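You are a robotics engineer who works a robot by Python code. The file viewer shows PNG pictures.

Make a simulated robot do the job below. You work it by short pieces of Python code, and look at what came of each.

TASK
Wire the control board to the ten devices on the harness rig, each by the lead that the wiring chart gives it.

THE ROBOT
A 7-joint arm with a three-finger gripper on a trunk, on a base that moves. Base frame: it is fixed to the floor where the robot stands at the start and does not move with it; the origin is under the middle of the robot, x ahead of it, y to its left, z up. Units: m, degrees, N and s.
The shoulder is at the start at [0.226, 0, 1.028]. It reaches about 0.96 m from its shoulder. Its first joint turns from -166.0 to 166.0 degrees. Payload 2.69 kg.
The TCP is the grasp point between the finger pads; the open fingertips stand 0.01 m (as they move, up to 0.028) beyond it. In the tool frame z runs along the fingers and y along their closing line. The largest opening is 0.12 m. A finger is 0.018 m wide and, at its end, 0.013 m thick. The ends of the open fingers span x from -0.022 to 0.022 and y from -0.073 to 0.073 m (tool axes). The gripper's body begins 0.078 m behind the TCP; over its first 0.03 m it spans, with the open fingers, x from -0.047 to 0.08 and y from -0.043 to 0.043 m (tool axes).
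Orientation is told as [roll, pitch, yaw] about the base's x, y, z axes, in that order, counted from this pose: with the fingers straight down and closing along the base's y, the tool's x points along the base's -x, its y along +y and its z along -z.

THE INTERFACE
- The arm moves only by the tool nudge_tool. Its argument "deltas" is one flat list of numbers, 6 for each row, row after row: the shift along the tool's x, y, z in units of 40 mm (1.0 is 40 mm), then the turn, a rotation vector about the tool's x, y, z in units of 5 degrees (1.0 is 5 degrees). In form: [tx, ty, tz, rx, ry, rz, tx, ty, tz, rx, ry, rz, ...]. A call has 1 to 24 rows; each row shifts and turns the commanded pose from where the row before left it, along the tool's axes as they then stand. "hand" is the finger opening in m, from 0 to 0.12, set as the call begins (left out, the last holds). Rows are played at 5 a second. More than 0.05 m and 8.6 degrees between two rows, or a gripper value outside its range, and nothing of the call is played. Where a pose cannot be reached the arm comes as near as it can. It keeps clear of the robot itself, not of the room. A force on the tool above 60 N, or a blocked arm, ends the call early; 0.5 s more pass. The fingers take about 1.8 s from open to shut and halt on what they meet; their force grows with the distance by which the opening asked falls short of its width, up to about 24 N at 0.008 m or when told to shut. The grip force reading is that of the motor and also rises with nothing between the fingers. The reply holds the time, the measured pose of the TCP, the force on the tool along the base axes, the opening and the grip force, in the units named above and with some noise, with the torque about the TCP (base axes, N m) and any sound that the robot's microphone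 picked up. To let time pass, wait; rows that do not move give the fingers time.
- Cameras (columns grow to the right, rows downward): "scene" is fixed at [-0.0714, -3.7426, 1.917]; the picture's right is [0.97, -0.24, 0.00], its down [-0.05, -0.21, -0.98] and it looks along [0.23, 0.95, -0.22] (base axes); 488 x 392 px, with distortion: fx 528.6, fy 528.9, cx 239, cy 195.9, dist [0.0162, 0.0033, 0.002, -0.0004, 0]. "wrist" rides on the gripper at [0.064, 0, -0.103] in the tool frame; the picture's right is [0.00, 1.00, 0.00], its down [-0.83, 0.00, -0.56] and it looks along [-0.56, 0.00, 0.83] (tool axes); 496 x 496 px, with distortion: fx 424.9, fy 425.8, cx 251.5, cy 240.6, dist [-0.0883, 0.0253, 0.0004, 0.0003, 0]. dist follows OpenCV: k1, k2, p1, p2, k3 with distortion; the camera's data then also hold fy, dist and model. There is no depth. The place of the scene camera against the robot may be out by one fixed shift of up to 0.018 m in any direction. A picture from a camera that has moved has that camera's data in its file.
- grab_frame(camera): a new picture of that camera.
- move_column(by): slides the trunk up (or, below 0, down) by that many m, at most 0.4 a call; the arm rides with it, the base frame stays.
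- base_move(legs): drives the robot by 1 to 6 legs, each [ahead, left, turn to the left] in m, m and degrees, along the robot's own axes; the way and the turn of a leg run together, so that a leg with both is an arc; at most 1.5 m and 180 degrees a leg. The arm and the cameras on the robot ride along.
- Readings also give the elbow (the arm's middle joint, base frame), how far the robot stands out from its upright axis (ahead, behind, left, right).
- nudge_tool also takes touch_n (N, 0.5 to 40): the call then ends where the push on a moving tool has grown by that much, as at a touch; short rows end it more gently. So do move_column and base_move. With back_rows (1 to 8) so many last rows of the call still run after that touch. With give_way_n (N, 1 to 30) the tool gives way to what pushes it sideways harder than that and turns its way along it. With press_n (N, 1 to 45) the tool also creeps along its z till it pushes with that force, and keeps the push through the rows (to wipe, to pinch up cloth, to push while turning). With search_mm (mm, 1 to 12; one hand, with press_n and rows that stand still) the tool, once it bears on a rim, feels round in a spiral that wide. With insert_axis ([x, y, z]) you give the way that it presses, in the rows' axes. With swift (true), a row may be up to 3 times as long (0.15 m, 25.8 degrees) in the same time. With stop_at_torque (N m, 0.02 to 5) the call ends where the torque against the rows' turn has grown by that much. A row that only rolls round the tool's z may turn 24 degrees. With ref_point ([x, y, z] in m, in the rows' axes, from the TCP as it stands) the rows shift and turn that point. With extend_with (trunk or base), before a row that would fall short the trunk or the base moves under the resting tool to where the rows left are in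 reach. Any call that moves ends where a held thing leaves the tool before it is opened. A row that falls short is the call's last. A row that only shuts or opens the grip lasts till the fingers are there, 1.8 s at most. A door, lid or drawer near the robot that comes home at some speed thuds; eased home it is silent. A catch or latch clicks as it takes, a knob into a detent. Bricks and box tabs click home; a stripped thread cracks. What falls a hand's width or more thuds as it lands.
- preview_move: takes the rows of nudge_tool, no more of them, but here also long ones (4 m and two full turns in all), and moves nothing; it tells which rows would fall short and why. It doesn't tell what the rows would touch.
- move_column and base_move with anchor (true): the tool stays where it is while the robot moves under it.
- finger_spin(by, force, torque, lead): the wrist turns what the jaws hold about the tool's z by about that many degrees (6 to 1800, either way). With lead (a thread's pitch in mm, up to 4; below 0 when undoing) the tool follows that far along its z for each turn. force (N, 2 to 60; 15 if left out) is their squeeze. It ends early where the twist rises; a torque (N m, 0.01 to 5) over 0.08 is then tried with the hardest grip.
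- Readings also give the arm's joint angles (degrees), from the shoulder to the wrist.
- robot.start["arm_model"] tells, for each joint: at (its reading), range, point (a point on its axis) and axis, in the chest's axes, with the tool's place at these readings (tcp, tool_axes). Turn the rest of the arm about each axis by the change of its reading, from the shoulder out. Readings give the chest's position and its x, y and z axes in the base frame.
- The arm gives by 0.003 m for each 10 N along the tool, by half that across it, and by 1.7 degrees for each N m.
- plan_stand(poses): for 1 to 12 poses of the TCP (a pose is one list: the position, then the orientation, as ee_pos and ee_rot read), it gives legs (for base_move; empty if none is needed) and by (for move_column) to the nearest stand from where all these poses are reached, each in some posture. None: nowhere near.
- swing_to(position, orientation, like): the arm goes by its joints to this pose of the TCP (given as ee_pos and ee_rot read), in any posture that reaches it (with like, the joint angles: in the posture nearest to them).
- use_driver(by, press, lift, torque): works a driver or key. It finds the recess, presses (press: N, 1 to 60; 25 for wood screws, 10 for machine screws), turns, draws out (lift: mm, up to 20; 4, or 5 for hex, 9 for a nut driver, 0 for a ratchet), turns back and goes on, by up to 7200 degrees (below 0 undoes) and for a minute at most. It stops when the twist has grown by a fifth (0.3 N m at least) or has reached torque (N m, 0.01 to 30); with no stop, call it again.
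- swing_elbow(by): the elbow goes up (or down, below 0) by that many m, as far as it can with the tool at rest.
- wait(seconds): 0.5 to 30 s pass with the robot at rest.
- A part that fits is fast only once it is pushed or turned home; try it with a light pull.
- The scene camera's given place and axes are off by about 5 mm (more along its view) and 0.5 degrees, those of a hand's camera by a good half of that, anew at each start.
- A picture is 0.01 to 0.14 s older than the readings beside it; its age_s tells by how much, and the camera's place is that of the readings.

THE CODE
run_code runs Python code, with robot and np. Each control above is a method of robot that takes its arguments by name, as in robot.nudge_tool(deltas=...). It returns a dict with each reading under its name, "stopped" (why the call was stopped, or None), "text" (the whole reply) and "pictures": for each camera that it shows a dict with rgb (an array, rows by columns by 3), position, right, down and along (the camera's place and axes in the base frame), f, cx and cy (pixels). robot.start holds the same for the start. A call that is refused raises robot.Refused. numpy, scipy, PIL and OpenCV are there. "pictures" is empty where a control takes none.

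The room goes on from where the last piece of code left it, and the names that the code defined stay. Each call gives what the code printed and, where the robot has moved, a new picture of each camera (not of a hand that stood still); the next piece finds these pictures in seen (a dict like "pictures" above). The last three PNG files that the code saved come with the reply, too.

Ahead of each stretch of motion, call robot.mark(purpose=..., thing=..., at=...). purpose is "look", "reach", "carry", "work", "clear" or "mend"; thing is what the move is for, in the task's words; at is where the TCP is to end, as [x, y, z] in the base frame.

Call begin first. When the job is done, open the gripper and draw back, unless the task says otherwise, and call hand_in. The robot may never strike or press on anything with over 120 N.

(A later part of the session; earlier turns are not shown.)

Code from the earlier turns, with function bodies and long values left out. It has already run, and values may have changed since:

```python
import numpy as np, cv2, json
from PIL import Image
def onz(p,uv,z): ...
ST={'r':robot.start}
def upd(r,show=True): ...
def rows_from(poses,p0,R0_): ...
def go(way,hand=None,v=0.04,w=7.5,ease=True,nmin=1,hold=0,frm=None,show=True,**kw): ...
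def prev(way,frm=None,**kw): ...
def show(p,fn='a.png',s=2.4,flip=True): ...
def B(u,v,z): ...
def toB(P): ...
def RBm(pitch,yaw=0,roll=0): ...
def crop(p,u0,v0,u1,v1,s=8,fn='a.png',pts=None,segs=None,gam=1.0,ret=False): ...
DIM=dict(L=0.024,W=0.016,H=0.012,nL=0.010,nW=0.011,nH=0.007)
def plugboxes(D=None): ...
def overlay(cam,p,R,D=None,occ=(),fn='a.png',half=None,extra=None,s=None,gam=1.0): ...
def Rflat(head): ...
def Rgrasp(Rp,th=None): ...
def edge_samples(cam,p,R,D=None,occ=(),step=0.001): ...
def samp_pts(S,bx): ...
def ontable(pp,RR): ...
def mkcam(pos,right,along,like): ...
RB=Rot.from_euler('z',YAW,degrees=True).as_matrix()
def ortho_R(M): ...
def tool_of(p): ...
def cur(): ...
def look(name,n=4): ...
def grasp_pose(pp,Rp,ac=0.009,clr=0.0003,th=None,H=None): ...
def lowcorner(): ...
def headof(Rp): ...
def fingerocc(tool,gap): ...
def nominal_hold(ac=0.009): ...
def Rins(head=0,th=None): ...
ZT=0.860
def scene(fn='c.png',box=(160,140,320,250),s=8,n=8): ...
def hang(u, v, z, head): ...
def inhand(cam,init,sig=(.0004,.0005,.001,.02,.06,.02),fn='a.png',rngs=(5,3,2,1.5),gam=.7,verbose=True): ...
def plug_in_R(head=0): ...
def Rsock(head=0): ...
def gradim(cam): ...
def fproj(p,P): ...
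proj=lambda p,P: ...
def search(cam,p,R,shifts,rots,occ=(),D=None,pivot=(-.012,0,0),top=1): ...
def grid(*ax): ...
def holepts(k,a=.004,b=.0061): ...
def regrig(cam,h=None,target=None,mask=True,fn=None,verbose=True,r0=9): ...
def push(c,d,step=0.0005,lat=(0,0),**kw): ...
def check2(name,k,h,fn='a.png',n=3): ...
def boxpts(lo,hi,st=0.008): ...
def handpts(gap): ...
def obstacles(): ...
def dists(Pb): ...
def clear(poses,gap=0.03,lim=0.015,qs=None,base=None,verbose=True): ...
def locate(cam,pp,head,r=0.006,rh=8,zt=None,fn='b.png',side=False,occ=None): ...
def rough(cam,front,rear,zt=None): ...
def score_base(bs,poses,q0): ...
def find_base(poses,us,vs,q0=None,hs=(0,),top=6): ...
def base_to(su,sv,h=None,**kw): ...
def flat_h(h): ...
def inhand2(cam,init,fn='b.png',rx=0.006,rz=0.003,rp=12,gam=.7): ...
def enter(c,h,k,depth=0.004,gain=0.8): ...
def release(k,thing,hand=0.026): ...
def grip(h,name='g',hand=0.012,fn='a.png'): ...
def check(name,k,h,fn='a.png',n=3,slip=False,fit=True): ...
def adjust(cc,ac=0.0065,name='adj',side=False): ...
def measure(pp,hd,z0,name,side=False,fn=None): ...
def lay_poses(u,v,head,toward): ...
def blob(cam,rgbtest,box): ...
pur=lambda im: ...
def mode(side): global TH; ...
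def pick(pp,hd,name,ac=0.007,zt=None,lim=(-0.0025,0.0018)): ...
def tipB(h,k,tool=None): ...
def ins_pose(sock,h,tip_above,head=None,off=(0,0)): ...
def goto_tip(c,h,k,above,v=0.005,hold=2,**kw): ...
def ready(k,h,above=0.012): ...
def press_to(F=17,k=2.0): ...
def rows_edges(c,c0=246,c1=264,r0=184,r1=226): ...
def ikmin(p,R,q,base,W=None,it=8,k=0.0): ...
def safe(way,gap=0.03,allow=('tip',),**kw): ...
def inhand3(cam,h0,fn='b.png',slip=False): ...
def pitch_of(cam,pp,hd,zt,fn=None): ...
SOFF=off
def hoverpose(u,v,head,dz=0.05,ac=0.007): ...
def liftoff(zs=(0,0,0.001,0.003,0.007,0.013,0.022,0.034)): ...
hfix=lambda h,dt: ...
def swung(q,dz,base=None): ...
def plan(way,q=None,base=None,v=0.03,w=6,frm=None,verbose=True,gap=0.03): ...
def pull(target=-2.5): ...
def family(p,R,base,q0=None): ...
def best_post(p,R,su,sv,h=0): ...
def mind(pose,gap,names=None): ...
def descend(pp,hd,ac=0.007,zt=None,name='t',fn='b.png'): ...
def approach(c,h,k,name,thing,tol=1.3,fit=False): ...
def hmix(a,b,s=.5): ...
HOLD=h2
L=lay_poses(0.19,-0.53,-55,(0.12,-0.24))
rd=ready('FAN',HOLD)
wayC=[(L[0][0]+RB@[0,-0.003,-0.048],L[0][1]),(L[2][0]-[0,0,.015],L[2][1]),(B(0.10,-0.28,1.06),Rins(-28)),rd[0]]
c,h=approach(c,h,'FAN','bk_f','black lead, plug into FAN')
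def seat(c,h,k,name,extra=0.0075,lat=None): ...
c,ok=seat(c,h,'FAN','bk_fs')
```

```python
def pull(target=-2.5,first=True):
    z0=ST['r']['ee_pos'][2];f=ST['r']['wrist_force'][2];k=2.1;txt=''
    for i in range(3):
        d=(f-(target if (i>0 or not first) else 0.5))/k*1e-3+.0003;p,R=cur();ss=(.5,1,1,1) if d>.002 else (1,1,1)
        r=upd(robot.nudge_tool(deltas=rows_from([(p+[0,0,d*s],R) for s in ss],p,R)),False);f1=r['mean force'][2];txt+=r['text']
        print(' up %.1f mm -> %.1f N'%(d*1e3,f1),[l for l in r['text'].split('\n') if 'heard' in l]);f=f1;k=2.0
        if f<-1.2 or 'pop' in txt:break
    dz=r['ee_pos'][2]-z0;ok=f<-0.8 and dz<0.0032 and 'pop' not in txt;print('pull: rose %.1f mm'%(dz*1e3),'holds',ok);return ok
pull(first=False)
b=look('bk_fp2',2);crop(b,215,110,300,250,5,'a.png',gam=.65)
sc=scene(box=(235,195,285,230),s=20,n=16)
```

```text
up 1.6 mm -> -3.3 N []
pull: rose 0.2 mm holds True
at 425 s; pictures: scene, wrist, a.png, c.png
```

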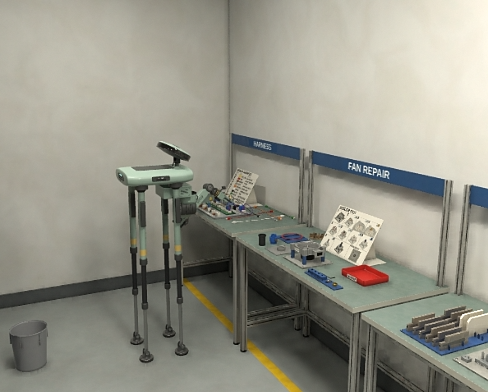

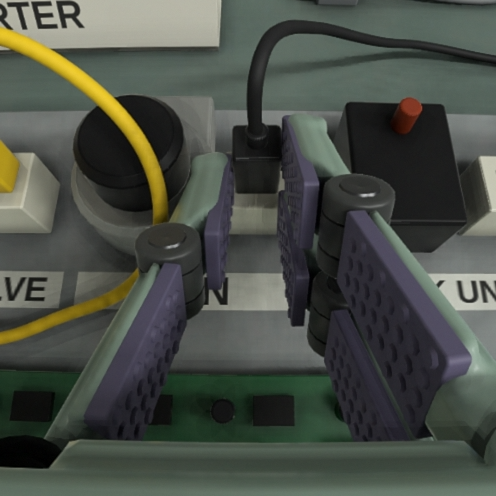

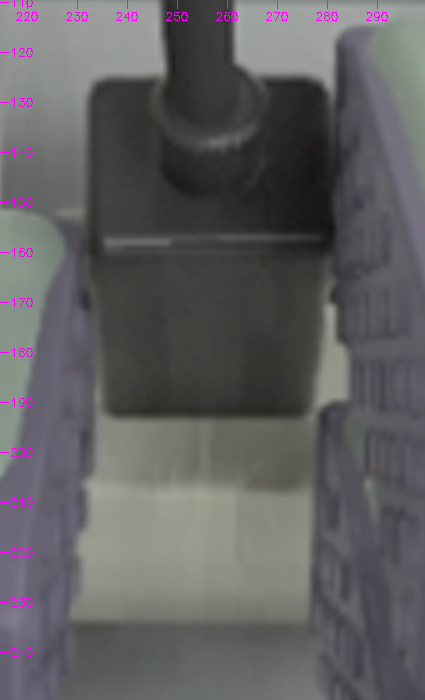

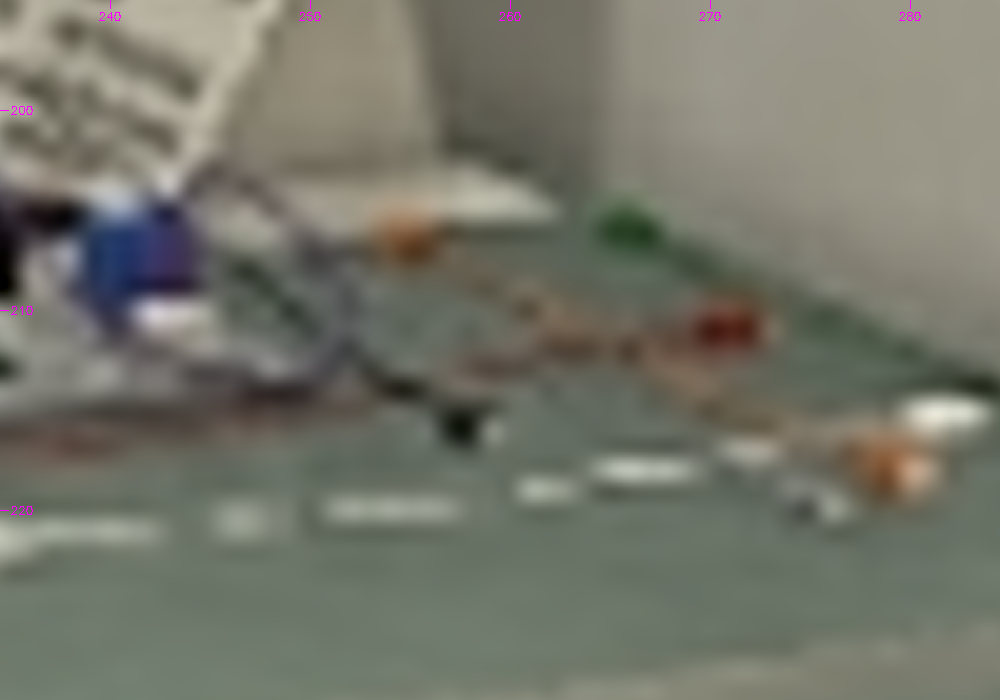

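```python
e=toB(onz(sc,[(258.8,216)],0.867))[0,:2]+SOFF;print(e)
TH=33;p,R=cur();back=(p-R[:,2]*0.025+[0,0,0.035],R)
hv=hoverpose(e[0],e[1]+.008,-92,0.045)
way=[(B(0.06,-0.28,1.04),RBm(45,192)),(B(0.14,-0.47,1.05),RBm(-5,245)),(hv[0]+[0,0,0.03],hv[1]),hv]
plan([back]+way,verbose=2,gap=.024);print(prev([back]+way))
```

```text
[ 0.1837 -0.5386]
[ 0.08 -0.21  0.94] [-86.  58.  47.  99. 115.  77.  10.] 0.000 [-0.39 -0.3   0.86]
[ 0.07 -0.21  0.97] [-86.  60.  45. 100. 113.  80.   8.] 0.000 [-0.39 -0.3   0.87]
[ 0.06 -0.23  0.99] [-86.  63.  45. 102. 114.  83.   2.] 0.000 [-0.38 -0.29  0.89]
[ 0.06 -0.25  1.01] [-84.  67.  45. 105. 116.  88.  -8.] 0.000 [-0.37 -0.28  0.91]
[ 0.06 -0.27  1.03] [-82.  71.  45. 107. 117.  93. -16.] 0.000 [-0.36 -0.28  0.94]
[ 0.06 -0.29  1.04] [-79.  75.  46. 106. 117.  97. -24.] 0.000 [-0.34 -0.28  0.96]
[ 0.07 -0.3   1.04] [-76.  77.  47. 104. 117. 101. -30.] 0.000 [-0.32 -0.28  0.97]
[ 0.08 -0.32  1.04] [-73.  80.  47. 102. 116. 105. -37.] 0.000 [-0.3  -0.28  0.99]
[ 0.08 -0.34  1.04] [-69.  82.  48.  99. 115. 109. -43.] 0.000 [-0.28 -0.29  1.  ]
[ 0.09 -0.35  1.04] [-66.  84.  48.  96. 114. 112. -49.] 0.000 [-0.26 -0.3   1.01]
[ 0.1  -0.37  1.04] [-62.  86.  49.  92. 112. 115. -54.] 0.000 [-0.24 -0.31  1.03]
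[ 0.1  -0.38  1.05] [-61.  90.  52.  87. 107. 115. -61.] 0.000 [-0.24 -0.32  1.05]
[ 0.11 -0.4   1.05] [-59.  93.  55.  83. 103. 115. -66.] 0.000 [-0.23 -0.33  1.07]
[ 0.12 -0.42  1.05] [-57.  97.  59.  78.  98. 115. -71.] 0.000 [-0.21 -0.34  1.09]
[ 0.12 -0.43  1.05] [-54. 100.  62.  73.  93. 115. -75.] 0.000 [-0.2  -0.35  1.1 ]
[ 0.13 -0.45  1.05] [-51. 102.  65.  67.  88. 115. -79.] 0.000 [-0.19 -0.37  1.12]
[ 0.14 -0.46  1.05] [-48. 104.  69.  62.  83. 115. -83.] 0.000 [-0.18 -0.38  1.13]
[ 0.14 -0.47  1.04] [-46. 104.  70.  57.  80. 115. -86.] 0.000 [-0.17 -0.39  1.13]
[ 0.15 -0.48  1.03] [-45. 102.  69.  55.  78. 114. -89.] 0.000 [-0.17 -0.4   1.11]
[ 0.16 -0.49  1.02] [-45. 100.  68.  53.  77. 112. -92.] 0.000 [-0.16 -0.4   1.1 ]
[ 0.17 -0.49  1.  ] [-44.  98.  67.  51.  75. 111. -95.] 0.000 [-0.16 -0.4   1.09]
[ 0.17 -0.5   0.99] [-44.  95.  66.  50.  73. 109. -98.] 0.000 [-0.16 -0.4   1.08]
[ 0.18 -0.5   0.98] [ -44.   93.   65.   49.   72.  107. -101.] 0.000 [-0.15 -0.39  1.06]
[ 0.18 -0.51  0.95] [ -45.   90.   66.   50.   72.  105. -102.] 0.000 [-0.16 -0.39  1.04]
[ 0.18 -0.51  0.94] [ -45.   89.   66.   51.   72.  104. -102.] 0.000 [-0.16 -0.39  1.04]
plan: err 0.000 margin 0 elbow z 0.86 elbow by body z 1.00 [ -45.   89.   66.   51.   72.  104. -102.] rows 25 near {('dev FAN', 'tip'): (1.3, 0), ('dev SPARK', 'tip'): (8.4, 0)}
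every row is in reach
at 425 s; pictures: scene, wrist
```

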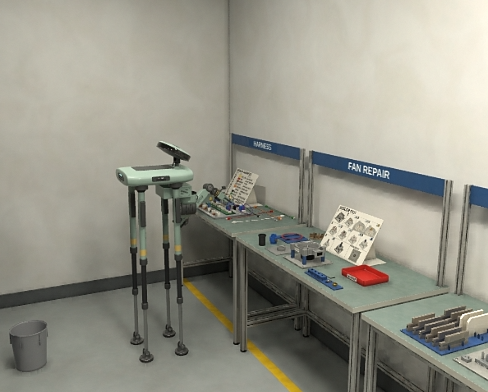

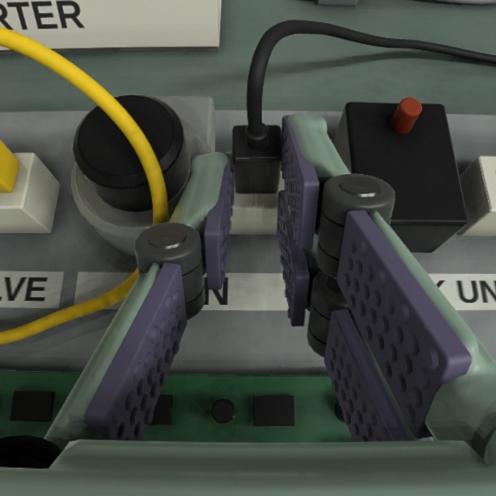

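```python
way=[(B(0.06,-0.28,1.05),RBm(45,192)),(B(0.15,-0.47,1.055),RBm(-5,245)),(hv[0]+[0,0,0.03],hv[1]),hv]
release('FAN','black lead at FAN',hand=0.022)
go([back],v=0.02)
robot.mark(purpose='reach',thing='black lead, free plug for X7',at=list(hv[0]-[0,0,0.045]))
go(way,hand=0.03,hold=1,w=6.5)
cam=look('bk2_h',3);show(cam,flip=False)
```

```text
t 425.9 p [0.8829, 0.3886, 0.9269] r [-0.1, 54.4, -168.4] F [-0.6, 0.4, 0.9] gap 0.022 gf 0.0 q [-86.3, 56.7, 47.3, 99.3, 115.2, 76.9, 10.3] stop None ['mean force: [-0.11, -0.26, 0.01]', "joints allow a turn about the tool's z of: [170.0, -220.0]", 'stops so far: 1']
t 427.1 p [0.8642, 0.3816, 0.9773] r [-0.6, 55.1, -169.0] F [0.5, 0.2, 0.7] gap 0.022 gf 0.1 q [-87.2, 60.7, 44.4, 101.2, 111.9, 80.4, 7.7] stop None ["joints allow a turn about the tool's z of: [170.0, -190.0]", 'stops so far: 1']
t 431.8 p [1.0456, 0.1213, 0.9387] r [-0.1, -32.9, -80.4] F [0.7, -0.2, -0.7] gap 0.0303 gf 0.0 q [-47.0, 93.7, 75.5, 51.4, 62.9, 99.9, -100.1] stop None ["joints allow a turn about the tool's z of: [270.0, -80.0]", 'stops so far: 1']
at 432 s; pictures: scene, wrist, a.png
```

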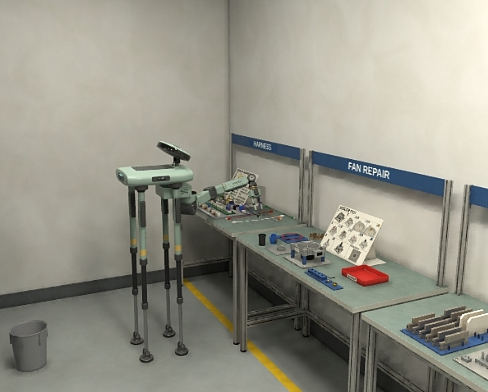

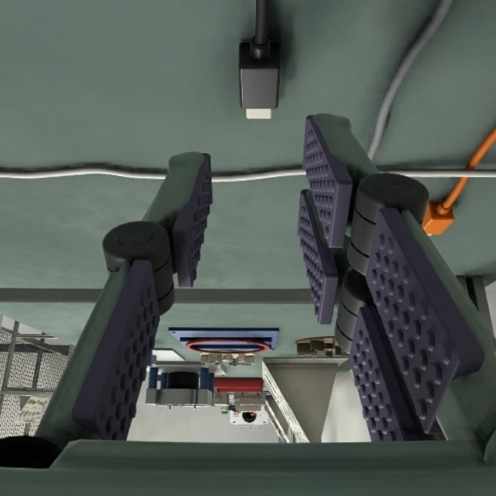

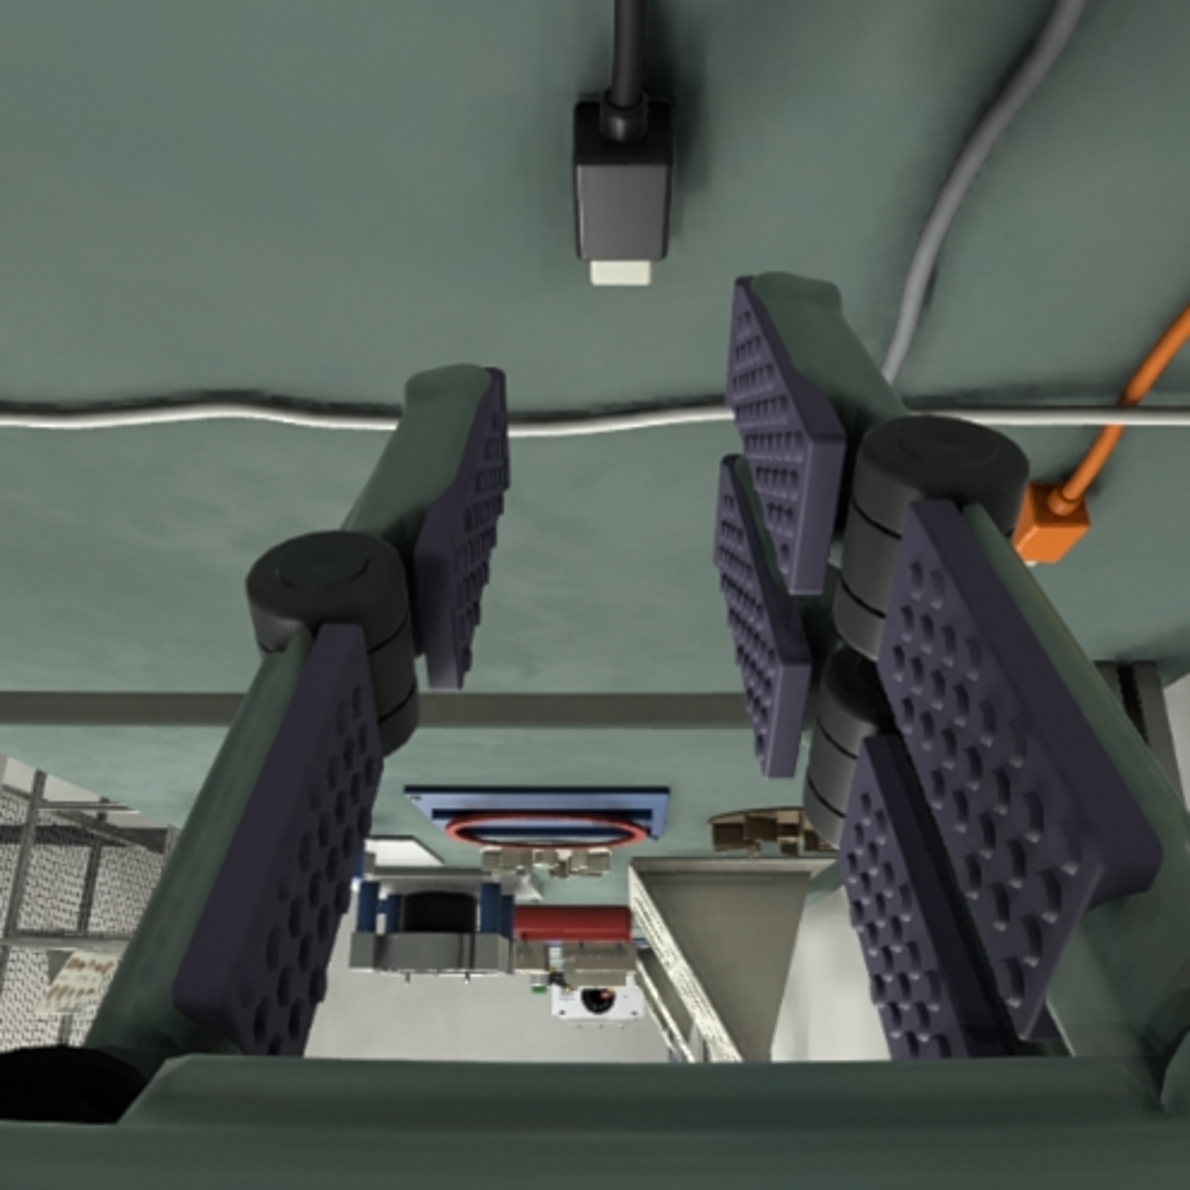

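```python
pp,hd=rough(cam,(259,108),(260,68));pp,hd=locate(cam,pp,hd,r=.005,rh=8,fn=None);pitch_of(cam,pp,hd,ZT)
HOLD=pick(pp,hd,'bk2',ac=0.007,lim=(-0.0013,0.0007))
if HOLD is not None:
    robot.mark(purpose='carry',thing='black lead, plug for X7',at=list(ins_pose('X7',HOLD,0.012)[0]))
    liftoff();cam=look('bk2_lift',2);h2=inhand3(cam,HOLD,fn='c.png')
```

```text
search score 0.583 [-1.1151 -0.4088  0.    ] (0, 0, np.float64(1.0))
fit n 112 rms 0.22 d [-0.46  0.09  0.  ] [-0.   0.  -0.8] sd [0.15 0.04 0.1 ] [0.1 0.1 0.2] {}
plug at [ 0.1851 -0.5347  0.8665] heading -91.4
search score 0.640 [-0.4  -0.01  0.  ] (0, np.float64(3.0), 0)
fit n 112 rms 0.25 d [-0.05  0.01 -0.1 ] [ 0.  -0.6  0. ] sd [0.17 0.04 0.14] [0.2 0.5 0.2] {}
tail up 2.4
t 435.6 p [1.0463, 0.1145, 0.8962] r [0.3, -33.5, -80.0] F [-0.1, 0.5, 0.9] gap 0.0303 gf 0.2 q [-48.6, 89.7, 77.0, 55.6, 64.2, 95.6, -100.4] stop stopped in row 16: the force on the tool changed by as much as was asked; the commanded pose now lies on the row's line, as far along as the tool got ["joints allow a turn about the tool's z of: [270.0, -100.0]", 'stops so far: 1', "stopped in row 16: the force on the tool changed by as much as was asked; the commanded pose now lies on the row's line, as far along as the tool got"]
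corner [ 0.2003 -0.5079  0.8603]
search score 0.588 [-0.1 -0.4  0. ] (0, 0, np.float64(0.5))
fit n 108 rms 0.25 d [-0.61  0.04  0.  ] [-0.   0.  -0.4] sd [0.2  0.03 0.09] [0.1 0.1 0.2] {}
plug at [ 0.1848 -0.5339  0.8665] heading -91.3
finger corner a,lat,h [ 8.5 -0.1  7.4]
t 436.2 p [1.0463, 0.1143, 0.8962] r [0.3, -33.5, -80.0] F [-0.5, -0.6, 0.0] gap 0.0303 gf 0.0 q [-48.6, 89.7, 77.0, 55.5, 64.2, 95.6, -100.4] stop None ["joints allow a turn about the tool's z of: [270.0, -100.0]", 'stops so far: 1']
search score 0.584 [ 0.2 -0.4  0. ] (0, 0, np.float64(0.5))
fit n 108 rms 0.26 d [-0.71  0.11  0.01] [-0.   0.  -0.4] sd [0.21 0.03 0.09] [0.1 0.1 0.2] {}
plug at [ 0.1848 -0.5341  0.8664] heading -91.3
finger corner a,lat,h [ 8.4 -0.2  7.5]
NOT GRIPPED
at 436 s; pictures: scene, wrist, b.png
```

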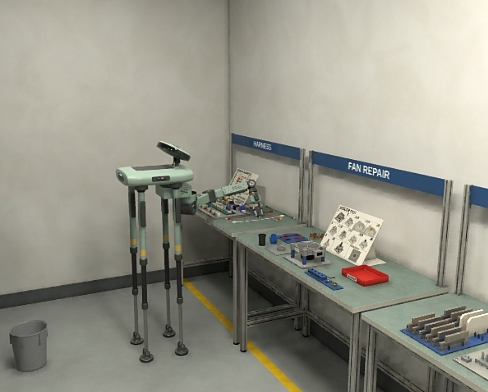

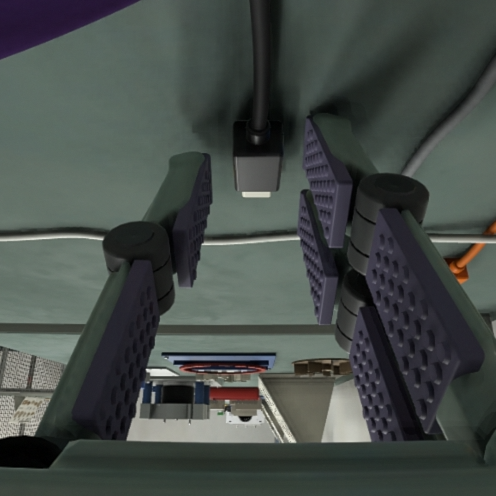

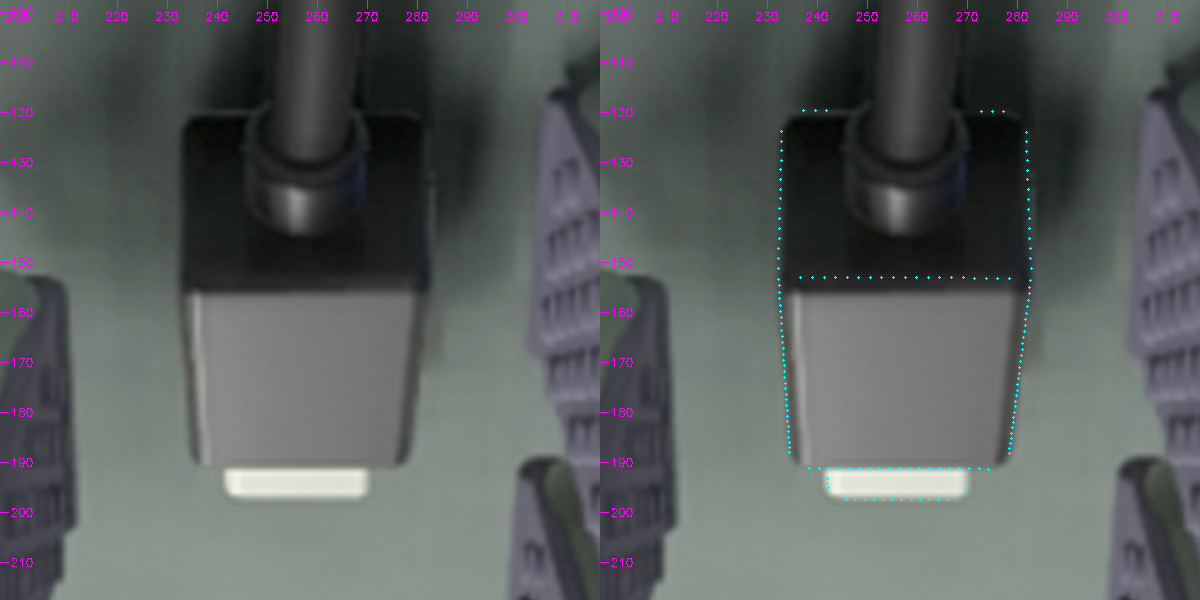

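```python
def adjust(cc,ac=0.0065,name='adj',side=False):
    p,R=cur();f=R[:,2].copy();f[2]=0;f/=np.linalg.norm(f);l=np.cross([0,0,1],f);d=f*(ac-cc[0])-l*cc[1]*.7
    upd(robot.nudge_tool(deltas=rows_from([(p+d*.5+[0,0,.0006],R),(p+d+[0,0,.0006],R),(p+d,R),(p+d,R)],p,R)))
adjust(np.array([0.0084,0,0]),0.0072)
h,cc=measure(*ST['pp'],lowcorner()[2]-0.0004,'bk2b',fn='b.png')
if 0.0058<cc[0]<0.0078:
    HOLD=grip(h,'bk2g')
    robot.mark(purpose='carry',thing='black lead, plug for X7',at=list(ins_pose('X7',HOLD,0.012)[0]))
    liftoff();cam=look('bk2_lift',2);h2=inhand3(cam,HOLD,fn='c.png')
```

```text
t 437.1 p [1.0461, 0.1179, 0.8967] r [0.3, -33.5, -80.0] F [-0.1, 0.2, 0.2] gap 0.0303 gf 0.1 q [-48.6, 89.8, 76.9, 55.1, 64.2, 95.9, -100.1] stop None ["joints allow a turn about the tool's z of: [270.0, -100.0]", 'stops so far: 1']
search score 0.554 [-1.9 -1.   0. ] (0, 0, np.float64(0.5))
fit n 108 rms 0.24 d [-0.67  0.16 -0.05] [ 0.   0.  -0.3] sd [0.22 0.03 0.09] [0.1 0.1 0.2] {}
plug at [ 0.1844 -0.5321  0.8675] heading -91.1
finger corner a,lat,h [ 7.6 -0.3  7.6]
t 438.2 p [1.0461, 0.1177, 0.8962] r [0.2, -33.5, -80.0] F [0.5, 1.2, 0.8] gap 0.0159 gf 9.4 q [-48.6, 89.8, 77.0, 55.2, 64.2, 95.8, -100.1] stop None ['mean force: [-0.16, 0.15, 0.25]', "joints allow a turn about the tool's z of: [270.0, -100.0]", 'stops so far: 1']
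search score 0.600 [0.  0.  1.5] (0, np.float64(2.5), 0)
in hand [-4.7  -0.03 37.08] tip [-12.63  -0.03  42.83] turn [-0.1  3.   0.1] finger corner a,h [7.6 5.9] W 15.48
t 440.3 p [1.0456, 0.1171, 0.9313] r [0.2, -33.5, -79.9] F [0.5, 0.5, -0.2] gap 0.0159 gf 8.9 q [-47.8, 92.6, 75.8, 53.5, 62.7, 98.2, -101.0] stop None ["joints allow a turn about the tool's z of: [270.0, -90.0]", 'stops so far: 1']
search score 0.628 [ 0.  0. -0.] (0, np.float64(0.0), 0)
in hand [-4.68 -0.03 37.13] tip [-12.66  -0.02  42.81] turn [-0.   2.4 -0. ] finger corner a,h [7.6 6.1] W 15.44
at 440 s; pictures: scene, wrist, b.png, a.png, c.png
```

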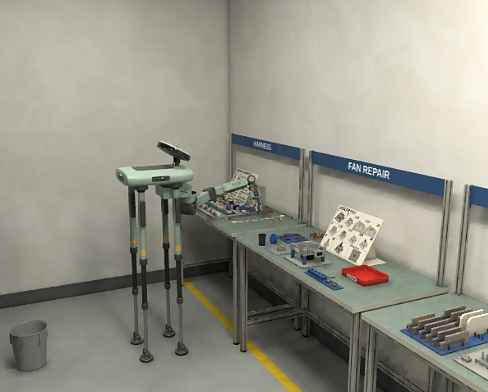

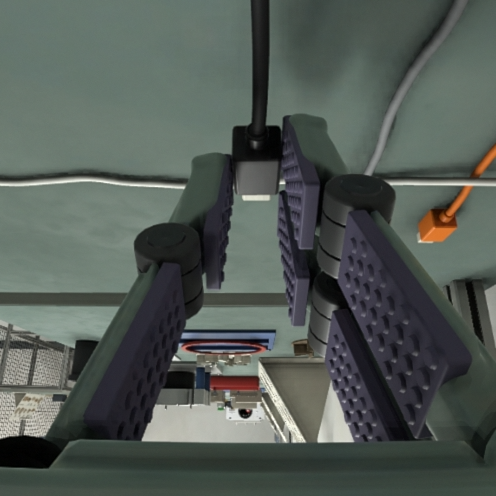

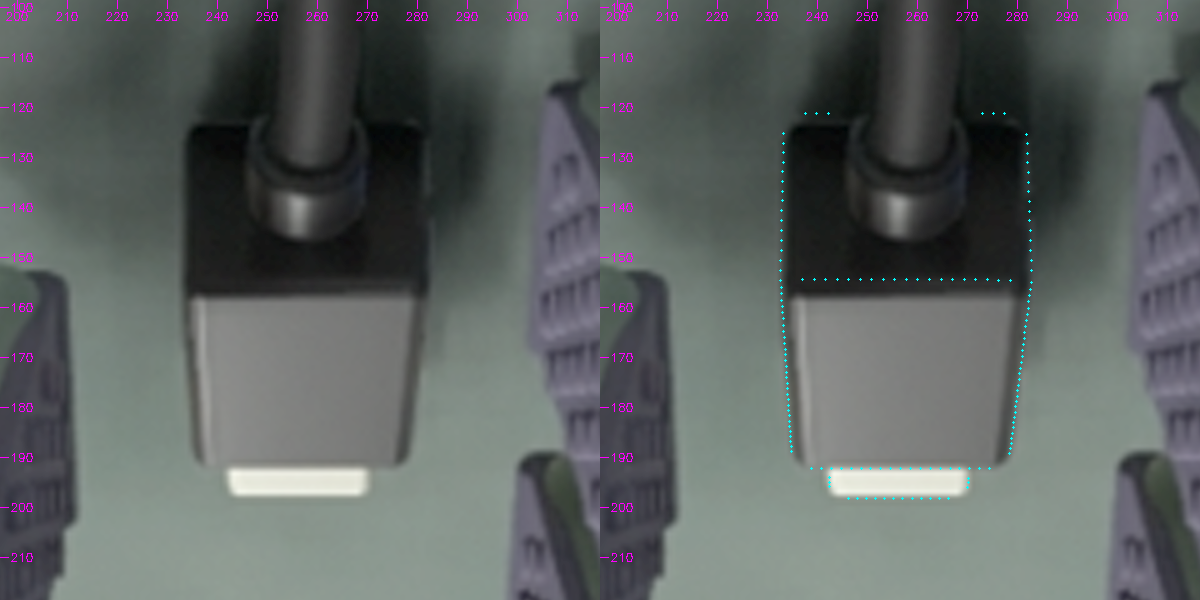

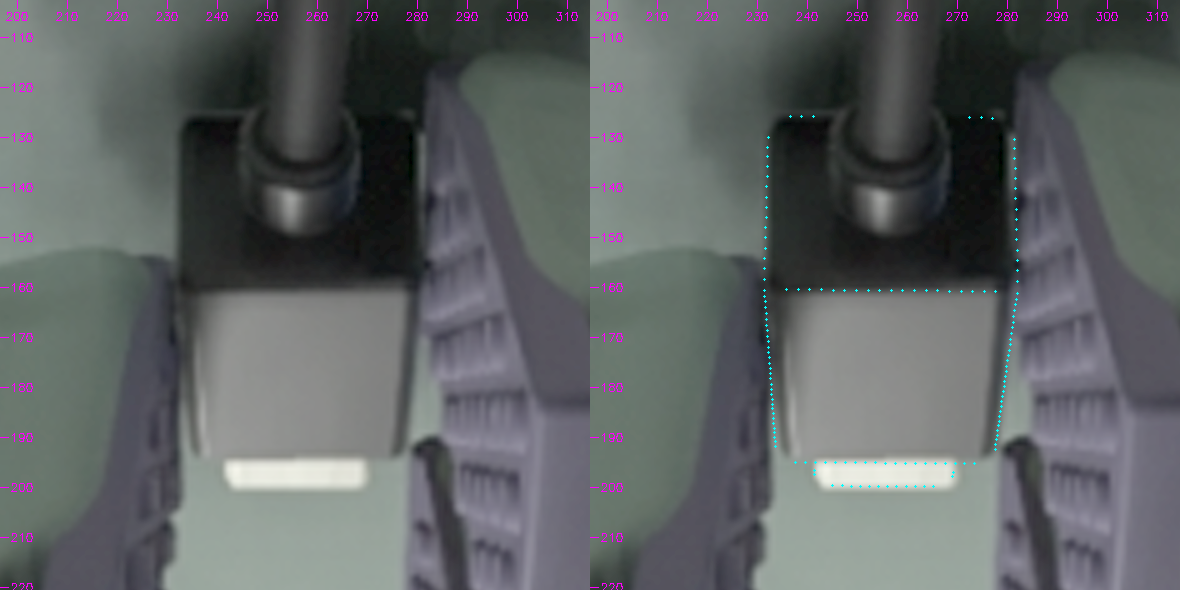

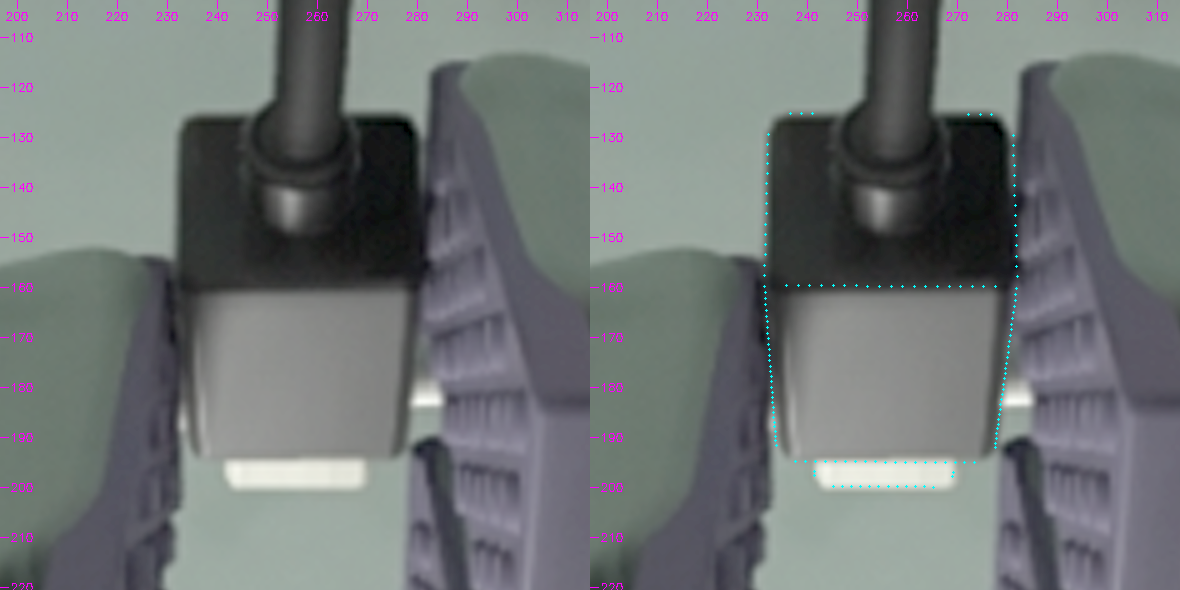

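```python
TH=34;HOLD=h2;p,R=cur();rd=ready('X7',HOLD,0.025)
way=[(p+RB@[0.005,0.005,0.035],R),(B(0.195,-0.44,1.04),RBm(-8,258)),(B(0.10,-0.33,1.07),RBm(38,215)),(B(0.0,-0.26,1.04),RBm(53,184)),rd[0]]
plan(way,verbose=2,gap=.016);print(prev(way))
```

```text
[ 0.19 -0.51  0.94] [ -46.   94.   76.   50.   63.   99. -100.] 0.000 [-0.16 -0.38  1.06]
[ 0.19 -0.5   0.97] [-44.  97.  76.  46.  63. 102. -98.] 0.000 [-0.16 -0.4   1.08]
[ 0.19 -0.49  0.99] [-42. 100.  77.  41.  65. 105. -94.] 0.000 [-0.15 -0.41  1.1 ]
[ 0.19 -0.47  1.  ] [-39. 103.  79.  37.  68. 108. -90.] 0.000 [-0.14 -0.43  1.12]
[ 0.19 -0.46  1.02] [-37. 106.  82.  33.  72. 110. -84.] 0.000 [-0.14 -0.44  1.13]
[ 0.19 -0.44  1.03] [-35. 109.  84.  30.  75. 111. -79.] 0.000 [-0.14 -0.46  1.15]
[ 0.19 -0.43  1.04] [-38. 110.  85.  36.  76. 109. -78.] 0.000 [-0.15 -0.44  1.15]
[ 0.18 -0.42  1.04] [-44. 111.  84.  46.  77. 106. -78.] 0.000 [-0.17 -0.41  1.16]
[ 0.17 -0.41  1.05] [-49. 112.  83.  55.  78. 104. -77.] 0.000 [-0.19 -0.39  1.16]
[ 0.16 -0.4   1.05] [-53. 112.  82.  62.  80. 101. -75.] 0.000 [-0.21 -0.38  1.17]
[ 0.15 -0.39  1.05] [-57. 113.  82.  69.  82.  98. -73.] 0.000 [-0.23 -0.36  1.17]
[ 0.14 -0.38  1.06] [-62. 114.  81.  75.  84.  95. -71.] 0.000 [-0.25 -0.35  1.18]
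[ 0.13 -0.37  1.06] [-66. 114.  79.  81.  86.  92. -69.] 0.000 [-0.27 -0.34  1.18]
[ 0.12 -0.36  1.06] [-70. 114.  78.  86.  89.  89. -66.] 0.000 [-0.29 -0.32  1.18]
[ 0.12 -0.35  1.07] [-74. 114.  77.  92.  92.  86. -64.] 0.000 [-0.31 -0.31  1.18]
[ 0.11 -0.34  1.07] [-79. 114.  76.  96.  94.  82. -61.] 0.000 [-0.34 -0.31  1.18]
[ 0.09 -0.33  1.07] [-84. 112.  74. 101.  97.  78. -58.] 0.000 [-0.36 -0.29  1.17]
[ 0.08 -0.31  1.06] [-89. 109.  72. 106.  98.  74. -52.] 0.000 [-0.4  -0.28  1.16]
[ 0.06 -0.3   1.06] [-95. 105.  70. 109.  98.  70. -46.] 0.000 [-0.43 -0.27  1.14]
[ 0.04 -0.29  1.05] [-100.  101.   69.  112.   97.   66.  -38.] 0.000 [-0.46 -0.27  1.11]
[ 0.03 -0.28  1.05] [-104.   97.   68.  113.   95.   63.  -28.] 0.000 [-0.49 -0.26  1.08]
[ 0.01 -0.27  1.04] [-108.   92.   67.  114.   92.   60.  -17.] 0.000 [-0.51 -0.26  1.06]
[-0.01 -0.26  1.03] [-111.   88.   67.  115.   90.   59.  -10.] 0.000 [-0.53 -0.27  1.03]
[-0.02 -0.25  1.  ] [-114.   84.   69.  117.   90.   57.   -4.] 0.000 [-0.55 -0.27  1.  ]
[-0.03 -0.25  0.99] [-115.   82.   70.  117.   90.   57.   -2.] 0.000 [-0.55 -0.28  0.99]
plan: err 0.000 margin 4 elbow z 0.99 elbow by body z 1.18 [-115.   82.   70.  117.   90.   57.   -2.] rows 25 near {('body', 'elbow'): (0, np.float64(1.18))}
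every row is in reach
at 440 s; pictures: scene, wrist
```

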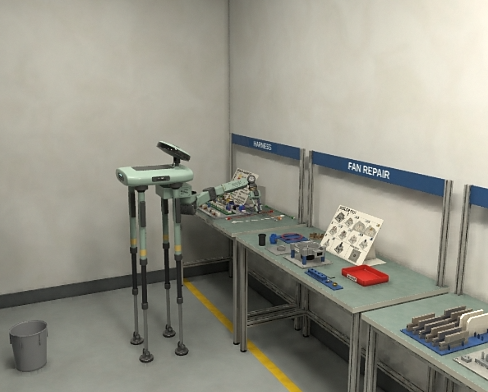

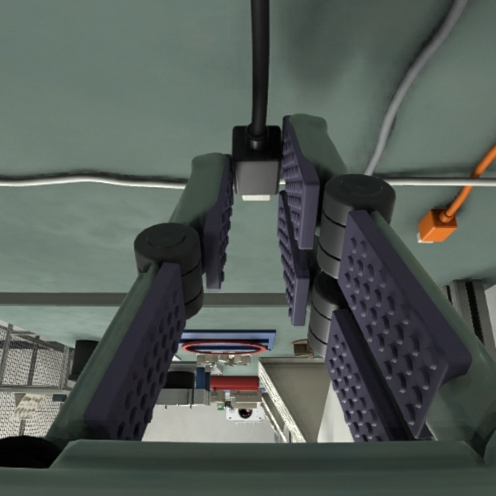

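```python
way=[(p+RB@[0.005,0.005,0.03],R),(B(0.20,-0.44,1.02),RBm(0,245)),(B(0.16,-0.33,1.04),RBm(46,200)),(B(0.0,-0.26,1.035),RBm(54,182)),rd[0]]
if safe(way,gap=.016):
    go(way,v=0.028,w=6,hold=1)
    cam=look('bk_x7a',2);show(cam,'b.png',flip=False);sc=scene(box=(205,185,275,230),s=17)
    c,h=check('bk_x7b','X7',HOLD,slip=True)
```

```text
plan: err 0.000 margin 8 elbow z 1.01 elbow by body z 1.16 [-116.   85.   71.  117.   88.   55.   -2.] rows 28 near {}
t 443.9 p [1.0109, 0.2462, 1.032] r [4.9, 28.2, -128.6] F [0.9, -0.3, 0.7] gap 0.0159 gf 9.4 q [-65.1, 110.8, 80.8, 82.6, 92.3, 83.0, -59.8] stop None ["joints allow a turn about the tool's z of: [230.0, -110.0]", 'stops so far: 1']
t 446.8 p [0.789, 0.3256, 0.9874] r [0.1, 54.7, -168.1] F [-0.2, 0.3, -0.3] gap 0.0165 gf 9.0 q [-115.8, 83.9, 70.5, 117.6, 88.8, 55.4, -2.9] stop None ["joints allow a turn about the tool's z of: [170.0, -170.0]", 'stops so far: 1']
search score 0.599 [ 4.5  0.  -2.4] (0, np.float64(-1.0), 0)
in hand [-6.12  0.03 39.93] tip [-14.24   0.04  45.42] turn [ 0.1  0.1 -0.1] finger corner a,h [4.8 8. ]
reg {'X5': 40, 'SPARK': 40, 'X4': 19, 'X7': 40} rms 0.19 shift [-0.64 -0.71 -1.36] [-0.16 -0.02 -0.01]
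tip rel socket mm [ 0.79 -2.72 50.71] tilt [-0.1  1.3  0.5]
at 447 s; pictures: scene, wrist, b.png, c.png, a.png
```

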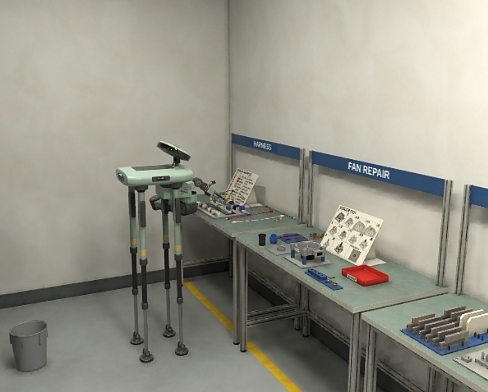

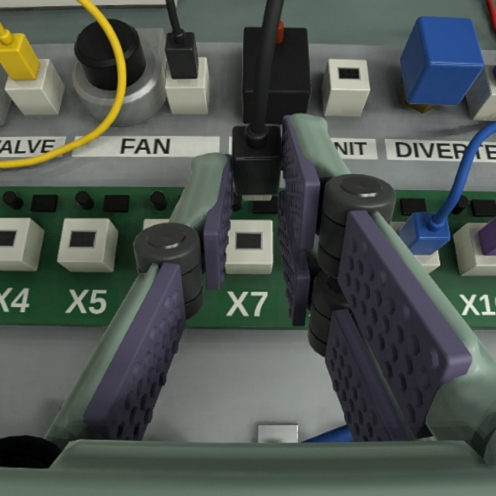

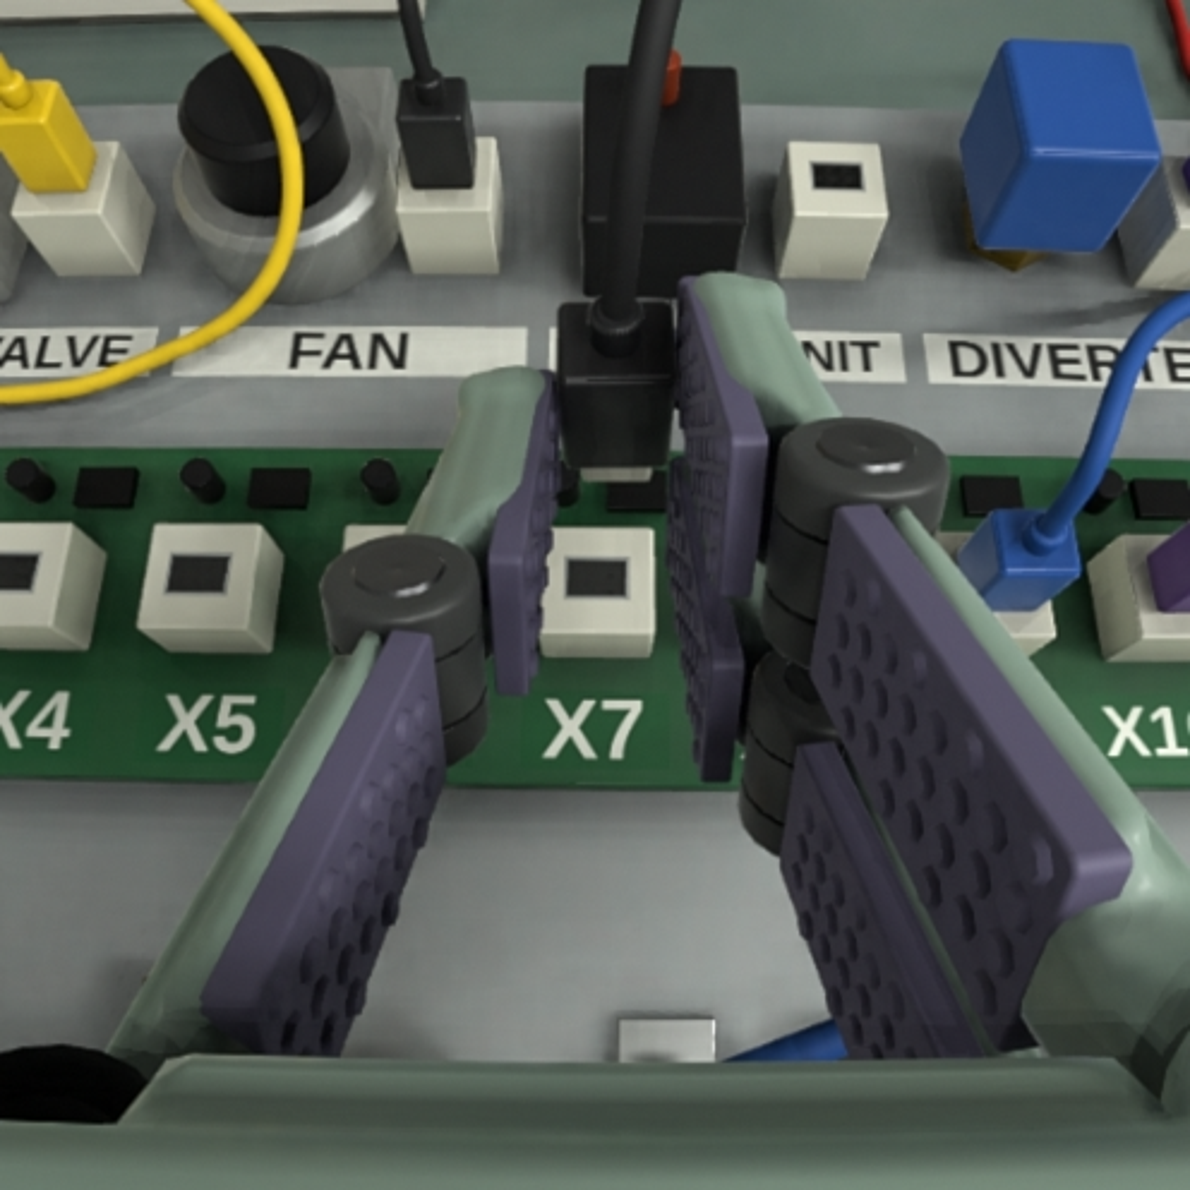

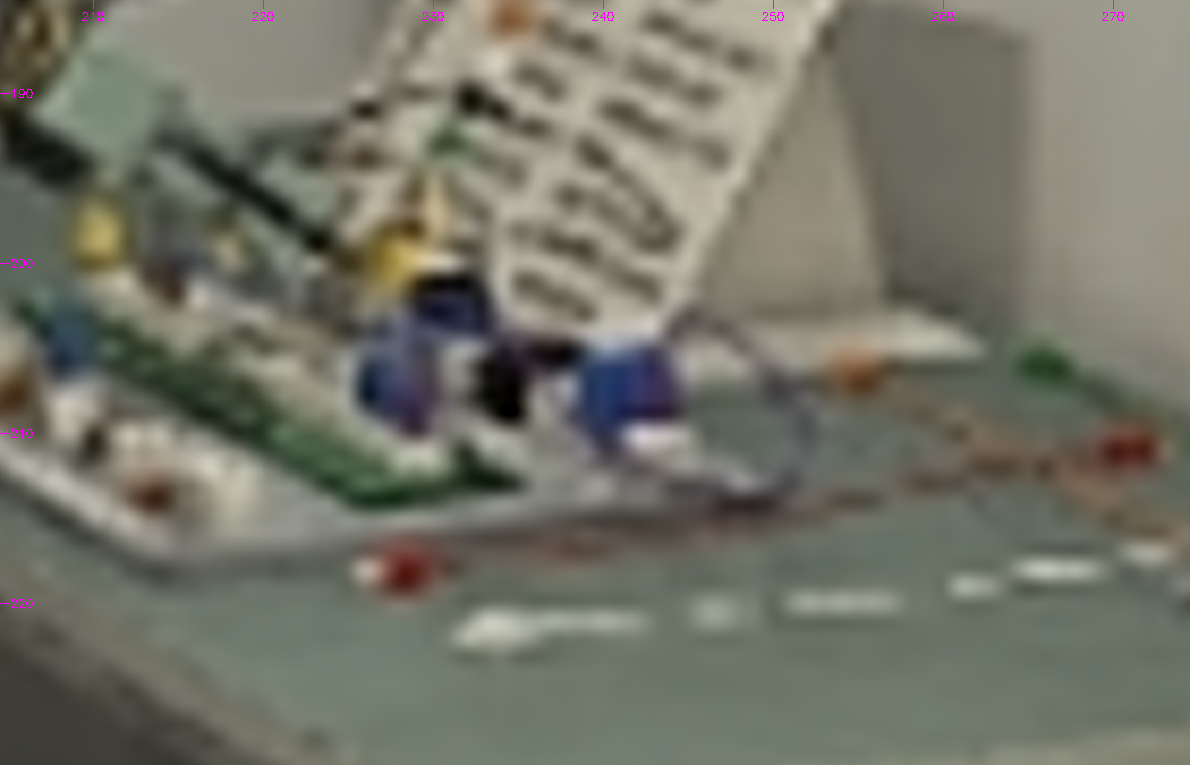

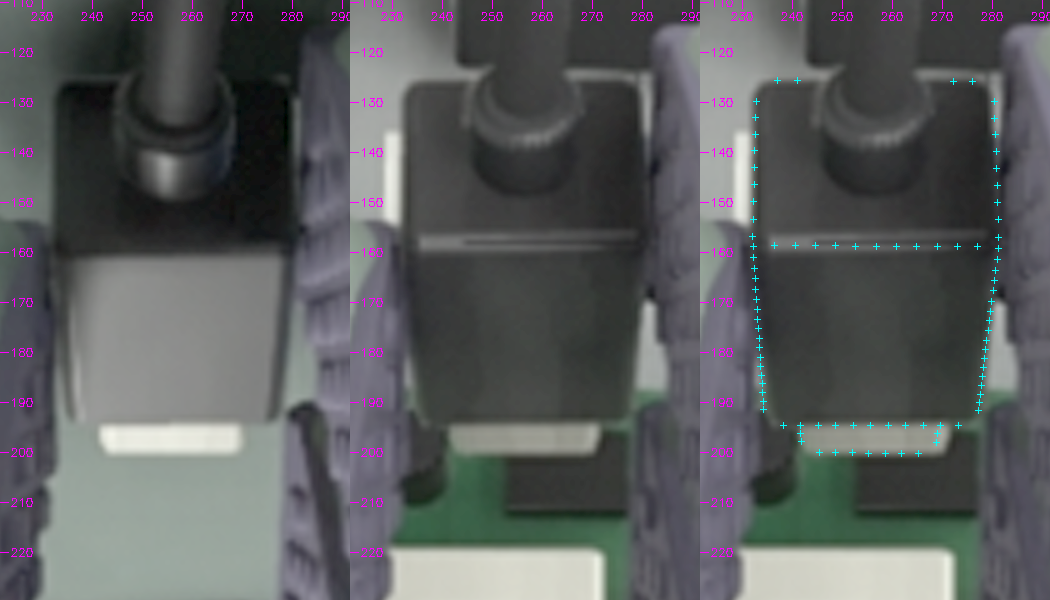

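```python
h=hmix(HOLD,h,.6);h=(h[0]+[0,0.0003,0],h[1])
goto_tip(c,h,'X7',0.010,v=0.012,hold=2)
c,_=check('bk_x7c','X7',h,fit=False)
c,h=approach(c,h,'X7','bk_x7','black lead, plug into X7')
```

```text
t 448.3 p [0.7846, 0.3257, 0.9453] r [-0.3, 55.1, -169.0] F [0.1, 0.6, -0.1] gap 0.0165 gf 9.2 q [-117.4, 80.0, 74.8, 118.9, 92.3, 52.9, -0.4] stop None ['mean force: [0.77, -0.19, -0.58]', "joints allow a turn about the tool's z of: [170.0, -170.0]", 'stops so far: 1']
reg {'X5': 40, 'SPARK': 40, 'X6': 40, 'X7': 25} rms 0.20 shift [-2.01  0.33 -0.4 ] [-0.34  0.03 -0.04]
tip rel socket mm [-1.33 -1.11 11.58] tilt [ 0.   0.5 -0.1]
t 449.4 p [0.7866, 0.3286, 0.9364] r [0.1, 55.7, -168.8] F [-0.8, -0.3, -0.7] gap 0.0165 gf 9.1 q [-117.5, 78.9, 75.8, 118.6, 92.9, 52.1, 0.4] stop None ['mean force: [0.24, 0.01, -0.3]', "joints allow a turn about the tool's z of: [170.0, -170.0]", 'stops so far: 1']
reg {'X5': 40, 'SPARK': 25, 'X6': 40, 'X7': 17} rms 0.19 shift [-2.23 -0.97 -0.57] [-0.12 -0.01  0.05]
tip rel socket mm [0.23 1.31 2.74] tilt [-0.1 -0.1 -0.1]
t 451.5 p [0.7857, 0.3285, 0.9354] r [0.0, 55.9, -168.6] F [-0.4, -0.4, 0.3] gap 0.0165 gf 9.4 q [-117.7, 78.5, 76.2, 118.8, 93.3, 51.8, 0.5] stop stopped in row 8: the force on the tool changed by as much as was asked; the commanded pose now lies on the row's line, as far along as the tool got ["joints allow a turn about the tool's z of: [170.0, -170.0]", 'stops so far: 1', "stopped in row 8: the force on the tool changed by as much as was asked; the commanded pose now lies on the row's line, as far along as the tool got"]
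reg {'X5': 40, 'SPARK': 16, 'X6': 40, 'X7': 3} rms 0.22 shift [-1.65  0.13 -1.07] [-0.08  0.06  0.  ]
tip rel socket mm [ 0.08  0.76 -0.4 ] tilt [-0.1 -0.3 -0.1]
at 451 s; pictures: scene, wrist, b.png, a.png
```

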